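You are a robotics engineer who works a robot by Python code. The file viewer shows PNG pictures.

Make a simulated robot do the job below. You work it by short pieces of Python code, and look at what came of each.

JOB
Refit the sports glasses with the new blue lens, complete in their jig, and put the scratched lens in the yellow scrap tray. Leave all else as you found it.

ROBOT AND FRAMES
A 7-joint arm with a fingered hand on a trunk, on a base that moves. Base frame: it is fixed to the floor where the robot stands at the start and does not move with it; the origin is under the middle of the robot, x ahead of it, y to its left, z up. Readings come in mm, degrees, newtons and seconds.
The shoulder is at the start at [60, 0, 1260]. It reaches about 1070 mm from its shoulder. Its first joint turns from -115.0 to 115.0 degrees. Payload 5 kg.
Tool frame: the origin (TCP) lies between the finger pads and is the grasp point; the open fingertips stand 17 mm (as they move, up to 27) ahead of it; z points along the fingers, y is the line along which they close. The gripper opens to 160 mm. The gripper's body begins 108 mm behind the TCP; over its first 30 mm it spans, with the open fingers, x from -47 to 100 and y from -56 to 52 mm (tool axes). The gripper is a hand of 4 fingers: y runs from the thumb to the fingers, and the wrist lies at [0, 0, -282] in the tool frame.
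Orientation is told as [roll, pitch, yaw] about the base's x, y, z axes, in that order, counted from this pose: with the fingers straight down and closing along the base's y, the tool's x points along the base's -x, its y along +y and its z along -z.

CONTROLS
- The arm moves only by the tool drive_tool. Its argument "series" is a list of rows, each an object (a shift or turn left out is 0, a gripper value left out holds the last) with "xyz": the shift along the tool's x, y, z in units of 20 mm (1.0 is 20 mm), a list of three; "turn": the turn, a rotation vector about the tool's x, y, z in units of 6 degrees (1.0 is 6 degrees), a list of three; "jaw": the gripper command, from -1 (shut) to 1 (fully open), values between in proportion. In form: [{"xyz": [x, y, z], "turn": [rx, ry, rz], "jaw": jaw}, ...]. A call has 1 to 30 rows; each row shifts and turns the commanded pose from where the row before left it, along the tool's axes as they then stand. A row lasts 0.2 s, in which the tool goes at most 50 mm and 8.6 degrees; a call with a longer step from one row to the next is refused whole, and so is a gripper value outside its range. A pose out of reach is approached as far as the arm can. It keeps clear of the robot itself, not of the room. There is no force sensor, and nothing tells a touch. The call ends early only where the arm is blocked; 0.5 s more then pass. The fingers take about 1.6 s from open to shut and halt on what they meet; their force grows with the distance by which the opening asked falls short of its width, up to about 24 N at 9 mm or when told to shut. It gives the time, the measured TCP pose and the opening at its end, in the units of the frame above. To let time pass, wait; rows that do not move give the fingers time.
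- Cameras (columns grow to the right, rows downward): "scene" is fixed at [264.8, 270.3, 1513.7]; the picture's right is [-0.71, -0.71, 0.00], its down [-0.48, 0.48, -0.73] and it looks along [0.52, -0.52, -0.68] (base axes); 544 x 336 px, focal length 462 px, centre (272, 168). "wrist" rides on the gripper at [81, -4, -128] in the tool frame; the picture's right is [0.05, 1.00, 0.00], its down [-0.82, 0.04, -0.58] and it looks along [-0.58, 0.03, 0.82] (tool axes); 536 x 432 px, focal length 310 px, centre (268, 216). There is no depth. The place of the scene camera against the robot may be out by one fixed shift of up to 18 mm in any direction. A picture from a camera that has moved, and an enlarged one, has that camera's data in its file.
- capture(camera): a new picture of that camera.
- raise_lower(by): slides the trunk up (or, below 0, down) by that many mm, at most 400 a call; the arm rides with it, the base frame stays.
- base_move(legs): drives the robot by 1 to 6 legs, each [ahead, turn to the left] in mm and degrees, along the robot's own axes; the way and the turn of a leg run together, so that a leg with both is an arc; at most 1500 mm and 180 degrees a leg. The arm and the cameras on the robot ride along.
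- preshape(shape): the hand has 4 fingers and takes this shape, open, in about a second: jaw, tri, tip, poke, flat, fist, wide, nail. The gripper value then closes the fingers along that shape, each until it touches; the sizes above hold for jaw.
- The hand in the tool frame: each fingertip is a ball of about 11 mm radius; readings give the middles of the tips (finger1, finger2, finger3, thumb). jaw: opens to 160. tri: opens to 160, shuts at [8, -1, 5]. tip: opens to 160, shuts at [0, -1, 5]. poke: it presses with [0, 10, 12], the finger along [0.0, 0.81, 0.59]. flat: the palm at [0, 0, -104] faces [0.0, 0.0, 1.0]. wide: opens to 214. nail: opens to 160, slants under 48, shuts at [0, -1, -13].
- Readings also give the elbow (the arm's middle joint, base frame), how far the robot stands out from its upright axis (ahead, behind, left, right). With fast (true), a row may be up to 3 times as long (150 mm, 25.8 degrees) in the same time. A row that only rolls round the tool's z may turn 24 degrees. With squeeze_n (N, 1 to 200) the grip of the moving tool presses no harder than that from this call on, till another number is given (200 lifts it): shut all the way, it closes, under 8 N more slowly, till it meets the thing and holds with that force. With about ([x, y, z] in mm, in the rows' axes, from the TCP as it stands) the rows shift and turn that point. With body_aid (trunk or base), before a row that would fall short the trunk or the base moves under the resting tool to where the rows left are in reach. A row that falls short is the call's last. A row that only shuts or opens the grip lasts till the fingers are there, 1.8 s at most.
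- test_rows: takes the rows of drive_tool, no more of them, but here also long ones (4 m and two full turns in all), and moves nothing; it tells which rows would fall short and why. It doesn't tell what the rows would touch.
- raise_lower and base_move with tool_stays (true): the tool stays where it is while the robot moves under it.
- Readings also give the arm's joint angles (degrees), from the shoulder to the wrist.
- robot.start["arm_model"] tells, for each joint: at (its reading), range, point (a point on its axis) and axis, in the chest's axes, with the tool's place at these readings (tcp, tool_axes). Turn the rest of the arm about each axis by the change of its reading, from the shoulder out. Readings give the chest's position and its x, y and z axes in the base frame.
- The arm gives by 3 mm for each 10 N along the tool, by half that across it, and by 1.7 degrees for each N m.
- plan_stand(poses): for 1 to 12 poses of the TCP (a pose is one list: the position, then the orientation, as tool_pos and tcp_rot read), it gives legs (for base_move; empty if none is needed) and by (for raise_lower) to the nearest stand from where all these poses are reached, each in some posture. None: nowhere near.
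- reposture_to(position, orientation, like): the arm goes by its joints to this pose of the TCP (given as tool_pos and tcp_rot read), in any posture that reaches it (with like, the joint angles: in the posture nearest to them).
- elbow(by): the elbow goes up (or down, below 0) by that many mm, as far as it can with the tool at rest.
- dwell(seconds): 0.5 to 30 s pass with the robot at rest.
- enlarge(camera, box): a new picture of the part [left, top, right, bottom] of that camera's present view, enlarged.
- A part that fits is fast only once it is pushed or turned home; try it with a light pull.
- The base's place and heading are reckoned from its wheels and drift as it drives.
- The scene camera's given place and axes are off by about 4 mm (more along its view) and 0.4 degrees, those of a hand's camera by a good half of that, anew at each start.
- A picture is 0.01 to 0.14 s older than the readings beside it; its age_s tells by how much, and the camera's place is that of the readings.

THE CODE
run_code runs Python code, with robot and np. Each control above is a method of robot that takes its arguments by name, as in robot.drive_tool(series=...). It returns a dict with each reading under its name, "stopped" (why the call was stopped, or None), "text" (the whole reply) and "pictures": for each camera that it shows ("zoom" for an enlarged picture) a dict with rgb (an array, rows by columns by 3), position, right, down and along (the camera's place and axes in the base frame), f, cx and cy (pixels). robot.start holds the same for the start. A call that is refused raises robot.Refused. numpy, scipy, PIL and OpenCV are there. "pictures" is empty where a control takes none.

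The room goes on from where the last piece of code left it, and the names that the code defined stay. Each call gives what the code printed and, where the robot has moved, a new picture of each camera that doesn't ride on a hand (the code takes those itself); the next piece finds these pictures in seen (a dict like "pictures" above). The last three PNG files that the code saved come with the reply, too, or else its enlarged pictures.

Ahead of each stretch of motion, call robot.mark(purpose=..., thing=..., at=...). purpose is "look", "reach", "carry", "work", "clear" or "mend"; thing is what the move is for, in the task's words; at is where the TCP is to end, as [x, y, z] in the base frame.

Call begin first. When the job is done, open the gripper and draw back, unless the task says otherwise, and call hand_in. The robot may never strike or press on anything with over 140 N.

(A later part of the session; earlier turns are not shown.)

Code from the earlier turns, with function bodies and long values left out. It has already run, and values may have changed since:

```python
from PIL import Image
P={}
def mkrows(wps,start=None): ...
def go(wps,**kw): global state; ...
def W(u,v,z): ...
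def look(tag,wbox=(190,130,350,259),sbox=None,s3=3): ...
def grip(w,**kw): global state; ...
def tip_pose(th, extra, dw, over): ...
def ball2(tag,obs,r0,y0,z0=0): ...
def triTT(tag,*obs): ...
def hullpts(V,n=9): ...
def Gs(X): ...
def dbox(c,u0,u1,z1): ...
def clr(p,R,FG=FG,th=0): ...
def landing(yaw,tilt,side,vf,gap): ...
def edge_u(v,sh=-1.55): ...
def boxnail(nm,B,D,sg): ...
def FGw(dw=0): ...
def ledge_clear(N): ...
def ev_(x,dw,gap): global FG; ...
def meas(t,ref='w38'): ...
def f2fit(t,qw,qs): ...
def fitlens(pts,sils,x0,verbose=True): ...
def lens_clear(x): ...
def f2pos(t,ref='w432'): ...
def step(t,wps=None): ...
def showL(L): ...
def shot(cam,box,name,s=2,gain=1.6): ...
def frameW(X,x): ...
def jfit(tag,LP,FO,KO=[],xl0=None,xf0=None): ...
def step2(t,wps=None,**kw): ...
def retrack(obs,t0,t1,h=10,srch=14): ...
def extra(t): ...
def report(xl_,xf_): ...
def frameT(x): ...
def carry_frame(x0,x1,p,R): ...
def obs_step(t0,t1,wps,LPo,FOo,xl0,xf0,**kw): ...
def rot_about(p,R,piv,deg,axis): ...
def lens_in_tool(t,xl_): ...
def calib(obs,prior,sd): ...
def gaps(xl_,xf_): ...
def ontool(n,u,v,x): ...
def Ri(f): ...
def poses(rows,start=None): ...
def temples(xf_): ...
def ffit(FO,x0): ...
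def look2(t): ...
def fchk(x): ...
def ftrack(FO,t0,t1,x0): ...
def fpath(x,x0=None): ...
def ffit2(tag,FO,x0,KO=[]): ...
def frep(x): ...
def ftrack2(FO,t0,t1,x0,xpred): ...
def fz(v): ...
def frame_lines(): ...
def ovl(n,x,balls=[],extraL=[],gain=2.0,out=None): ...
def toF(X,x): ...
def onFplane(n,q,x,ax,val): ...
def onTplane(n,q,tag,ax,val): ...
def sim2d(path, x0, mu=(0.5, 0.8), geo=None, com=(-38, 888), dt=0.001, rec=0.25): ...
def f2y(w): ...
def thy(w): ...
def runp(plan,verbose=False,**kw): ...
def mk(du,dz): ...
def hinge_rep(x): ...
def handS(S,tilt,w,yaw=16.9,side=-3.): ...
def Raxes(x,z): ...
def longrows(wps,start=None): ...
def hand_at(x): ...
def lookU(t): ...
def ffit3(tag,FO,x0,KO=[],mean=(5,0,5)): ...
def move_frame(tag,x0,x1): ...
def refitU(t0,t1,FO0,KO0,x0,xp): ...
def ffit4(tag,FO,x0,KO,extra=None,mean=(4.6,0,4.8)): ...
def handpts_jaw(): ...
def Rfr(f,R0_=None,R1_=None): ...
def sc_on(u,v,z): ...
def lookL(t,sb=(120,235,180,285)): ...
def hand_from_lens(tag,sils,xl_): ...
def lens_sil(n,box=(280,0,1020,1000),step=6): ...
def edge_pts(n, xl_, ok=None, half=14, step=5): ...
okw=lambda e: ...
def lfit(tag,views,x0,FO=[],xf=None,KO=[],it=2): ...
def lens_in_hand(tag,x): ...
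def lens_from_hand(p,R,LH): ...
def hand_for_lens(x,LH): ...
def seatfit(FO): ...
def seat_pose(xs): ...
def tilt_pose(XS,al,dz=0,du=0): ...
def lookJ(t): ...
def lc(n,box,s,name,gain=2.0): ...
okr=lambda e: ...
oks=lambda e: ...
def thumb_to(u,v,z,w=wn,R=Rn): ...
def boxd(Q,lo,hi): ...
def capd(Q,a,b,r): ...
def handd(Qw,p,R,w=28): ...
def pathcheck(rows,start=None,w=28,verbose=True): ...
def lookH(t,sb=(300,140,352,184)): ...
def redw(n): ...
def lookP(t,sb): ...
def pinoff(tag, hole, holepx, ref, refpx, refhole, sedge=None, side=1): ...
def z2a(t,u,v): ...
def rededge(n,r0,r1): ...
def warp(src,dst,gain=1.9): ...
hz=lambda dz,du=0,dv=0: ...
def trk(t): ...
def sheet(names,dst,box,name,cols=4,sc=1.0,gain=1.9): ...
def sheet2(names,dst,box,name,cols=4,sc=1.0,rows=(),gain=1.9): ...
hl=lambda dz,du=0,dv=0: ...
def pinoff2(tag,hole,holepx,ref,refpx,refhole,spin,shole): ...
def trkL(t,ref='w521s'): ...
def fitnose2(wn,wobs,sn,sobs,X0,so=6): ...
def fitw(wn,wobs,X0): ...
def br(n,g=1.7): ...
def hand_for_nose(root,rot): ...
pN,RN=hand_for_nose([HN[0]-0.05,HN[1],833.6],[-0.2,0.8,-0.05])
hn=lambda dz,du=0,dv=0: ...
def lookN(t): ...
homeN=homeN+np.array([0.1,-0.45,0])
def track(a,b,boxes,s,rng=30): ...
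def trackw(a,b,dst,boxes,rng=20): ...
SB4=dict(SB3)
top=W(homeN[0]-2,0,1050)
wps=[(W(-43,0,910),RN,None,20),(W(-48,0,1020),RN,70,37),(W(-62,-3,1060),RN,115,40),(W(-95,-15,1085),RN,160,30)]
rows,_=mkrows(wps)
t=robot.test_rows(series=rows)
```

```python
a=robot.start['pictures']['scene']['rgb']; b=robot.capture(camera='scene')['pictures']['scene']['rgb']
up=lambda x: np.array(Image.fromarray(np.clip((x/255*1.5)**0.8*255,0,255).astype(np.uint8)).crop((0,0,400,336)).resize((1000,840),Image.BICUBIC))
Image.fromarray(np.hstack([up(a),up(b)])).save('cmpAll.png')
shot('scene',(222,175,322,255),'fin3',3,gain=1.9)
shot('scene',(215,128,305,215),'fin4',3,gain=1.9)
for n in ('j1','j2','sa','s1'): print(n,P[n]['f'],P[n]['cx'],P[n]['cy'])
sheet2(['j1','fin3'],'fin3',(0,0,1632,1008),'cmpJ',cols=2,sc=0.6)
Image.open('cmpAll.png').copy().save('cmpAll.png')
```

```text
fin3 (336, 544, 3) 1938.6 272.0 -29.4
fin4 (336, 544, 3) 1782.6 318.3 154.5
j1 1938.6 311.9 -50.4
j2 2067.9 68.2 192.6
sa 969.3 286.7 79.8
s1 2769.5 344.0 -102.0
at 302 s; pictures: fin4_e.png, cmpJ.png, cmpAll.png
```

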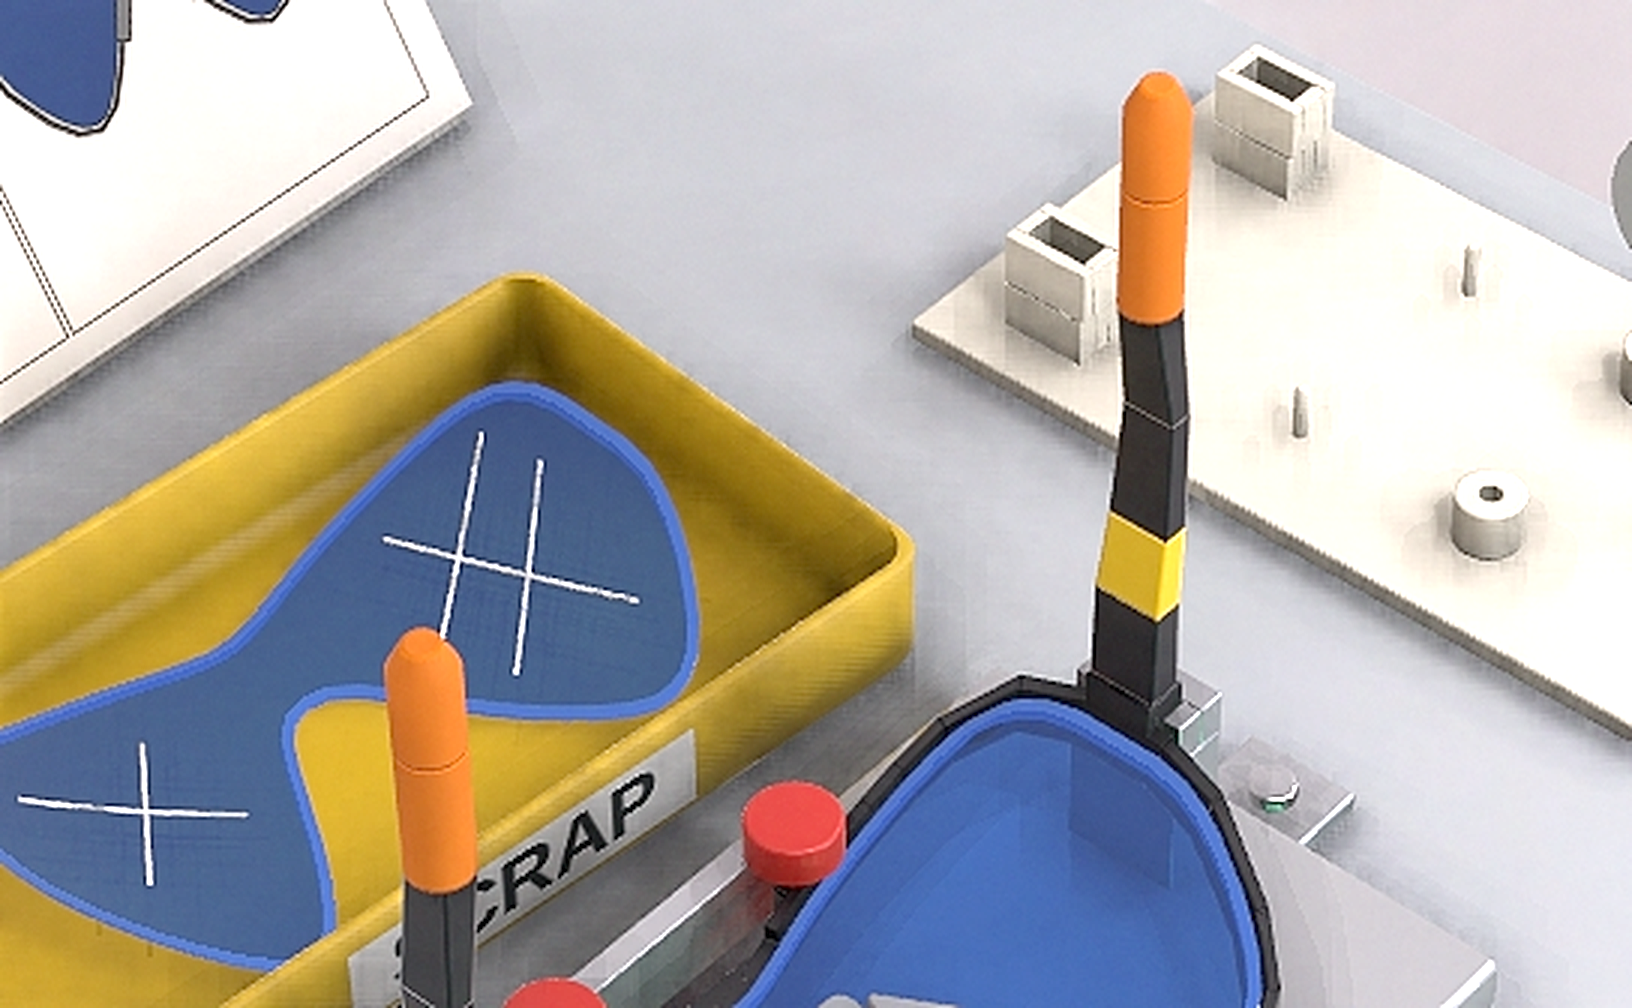

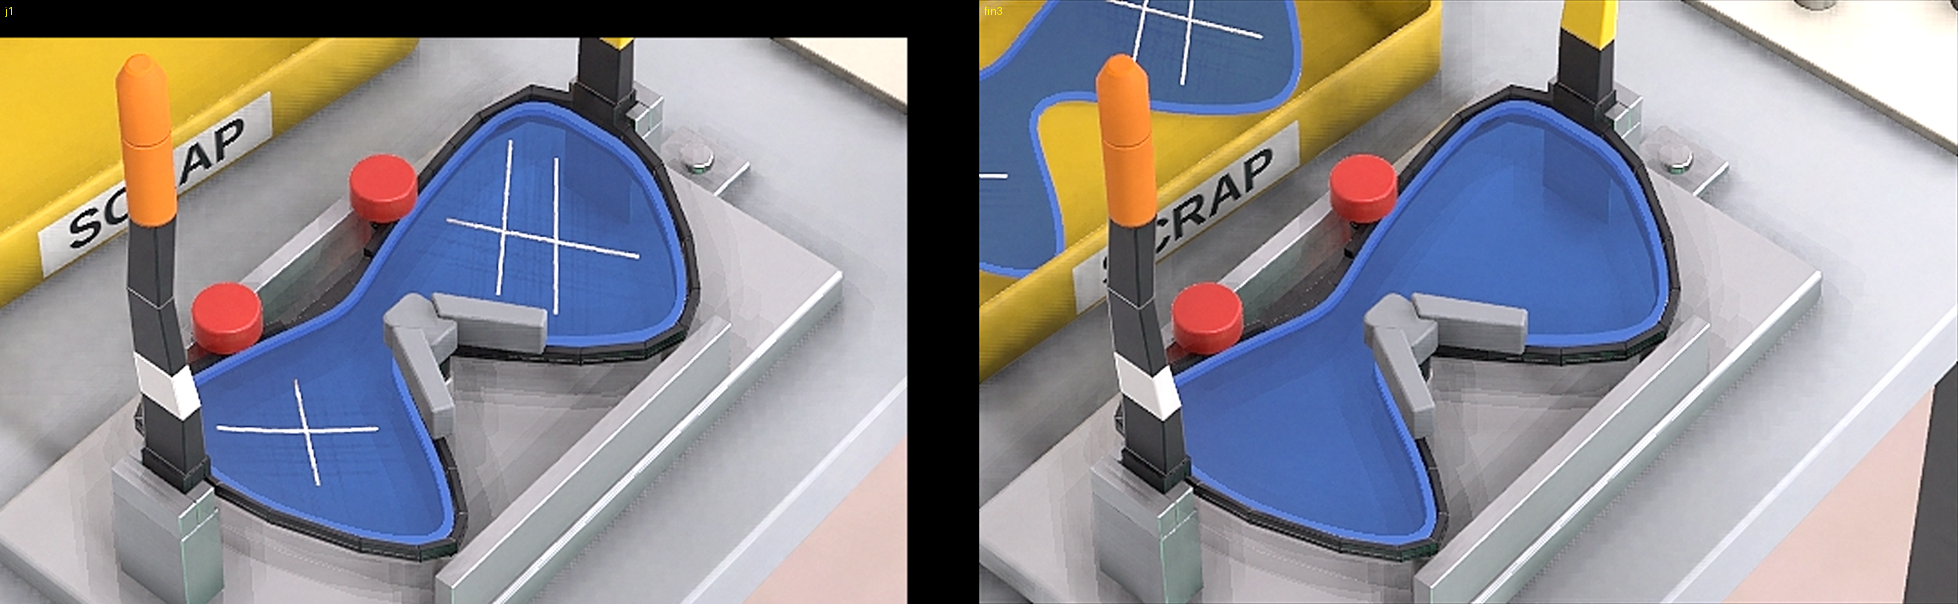

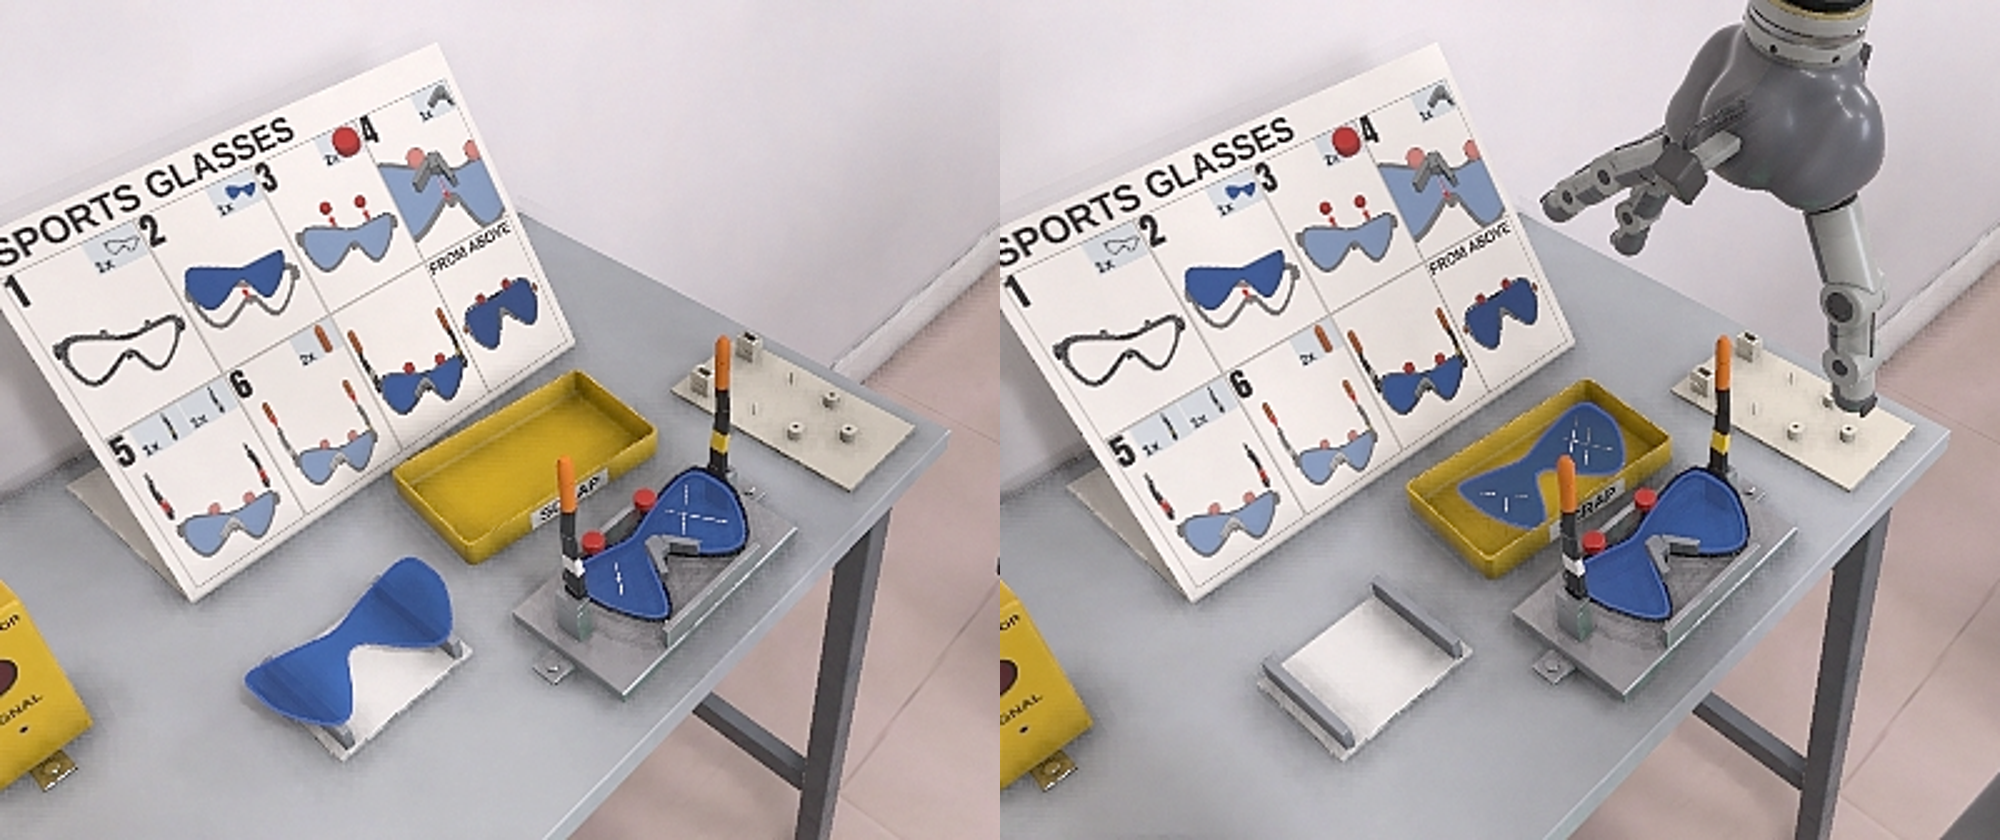

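Request:
hand_in()

```text
Handed in.
```

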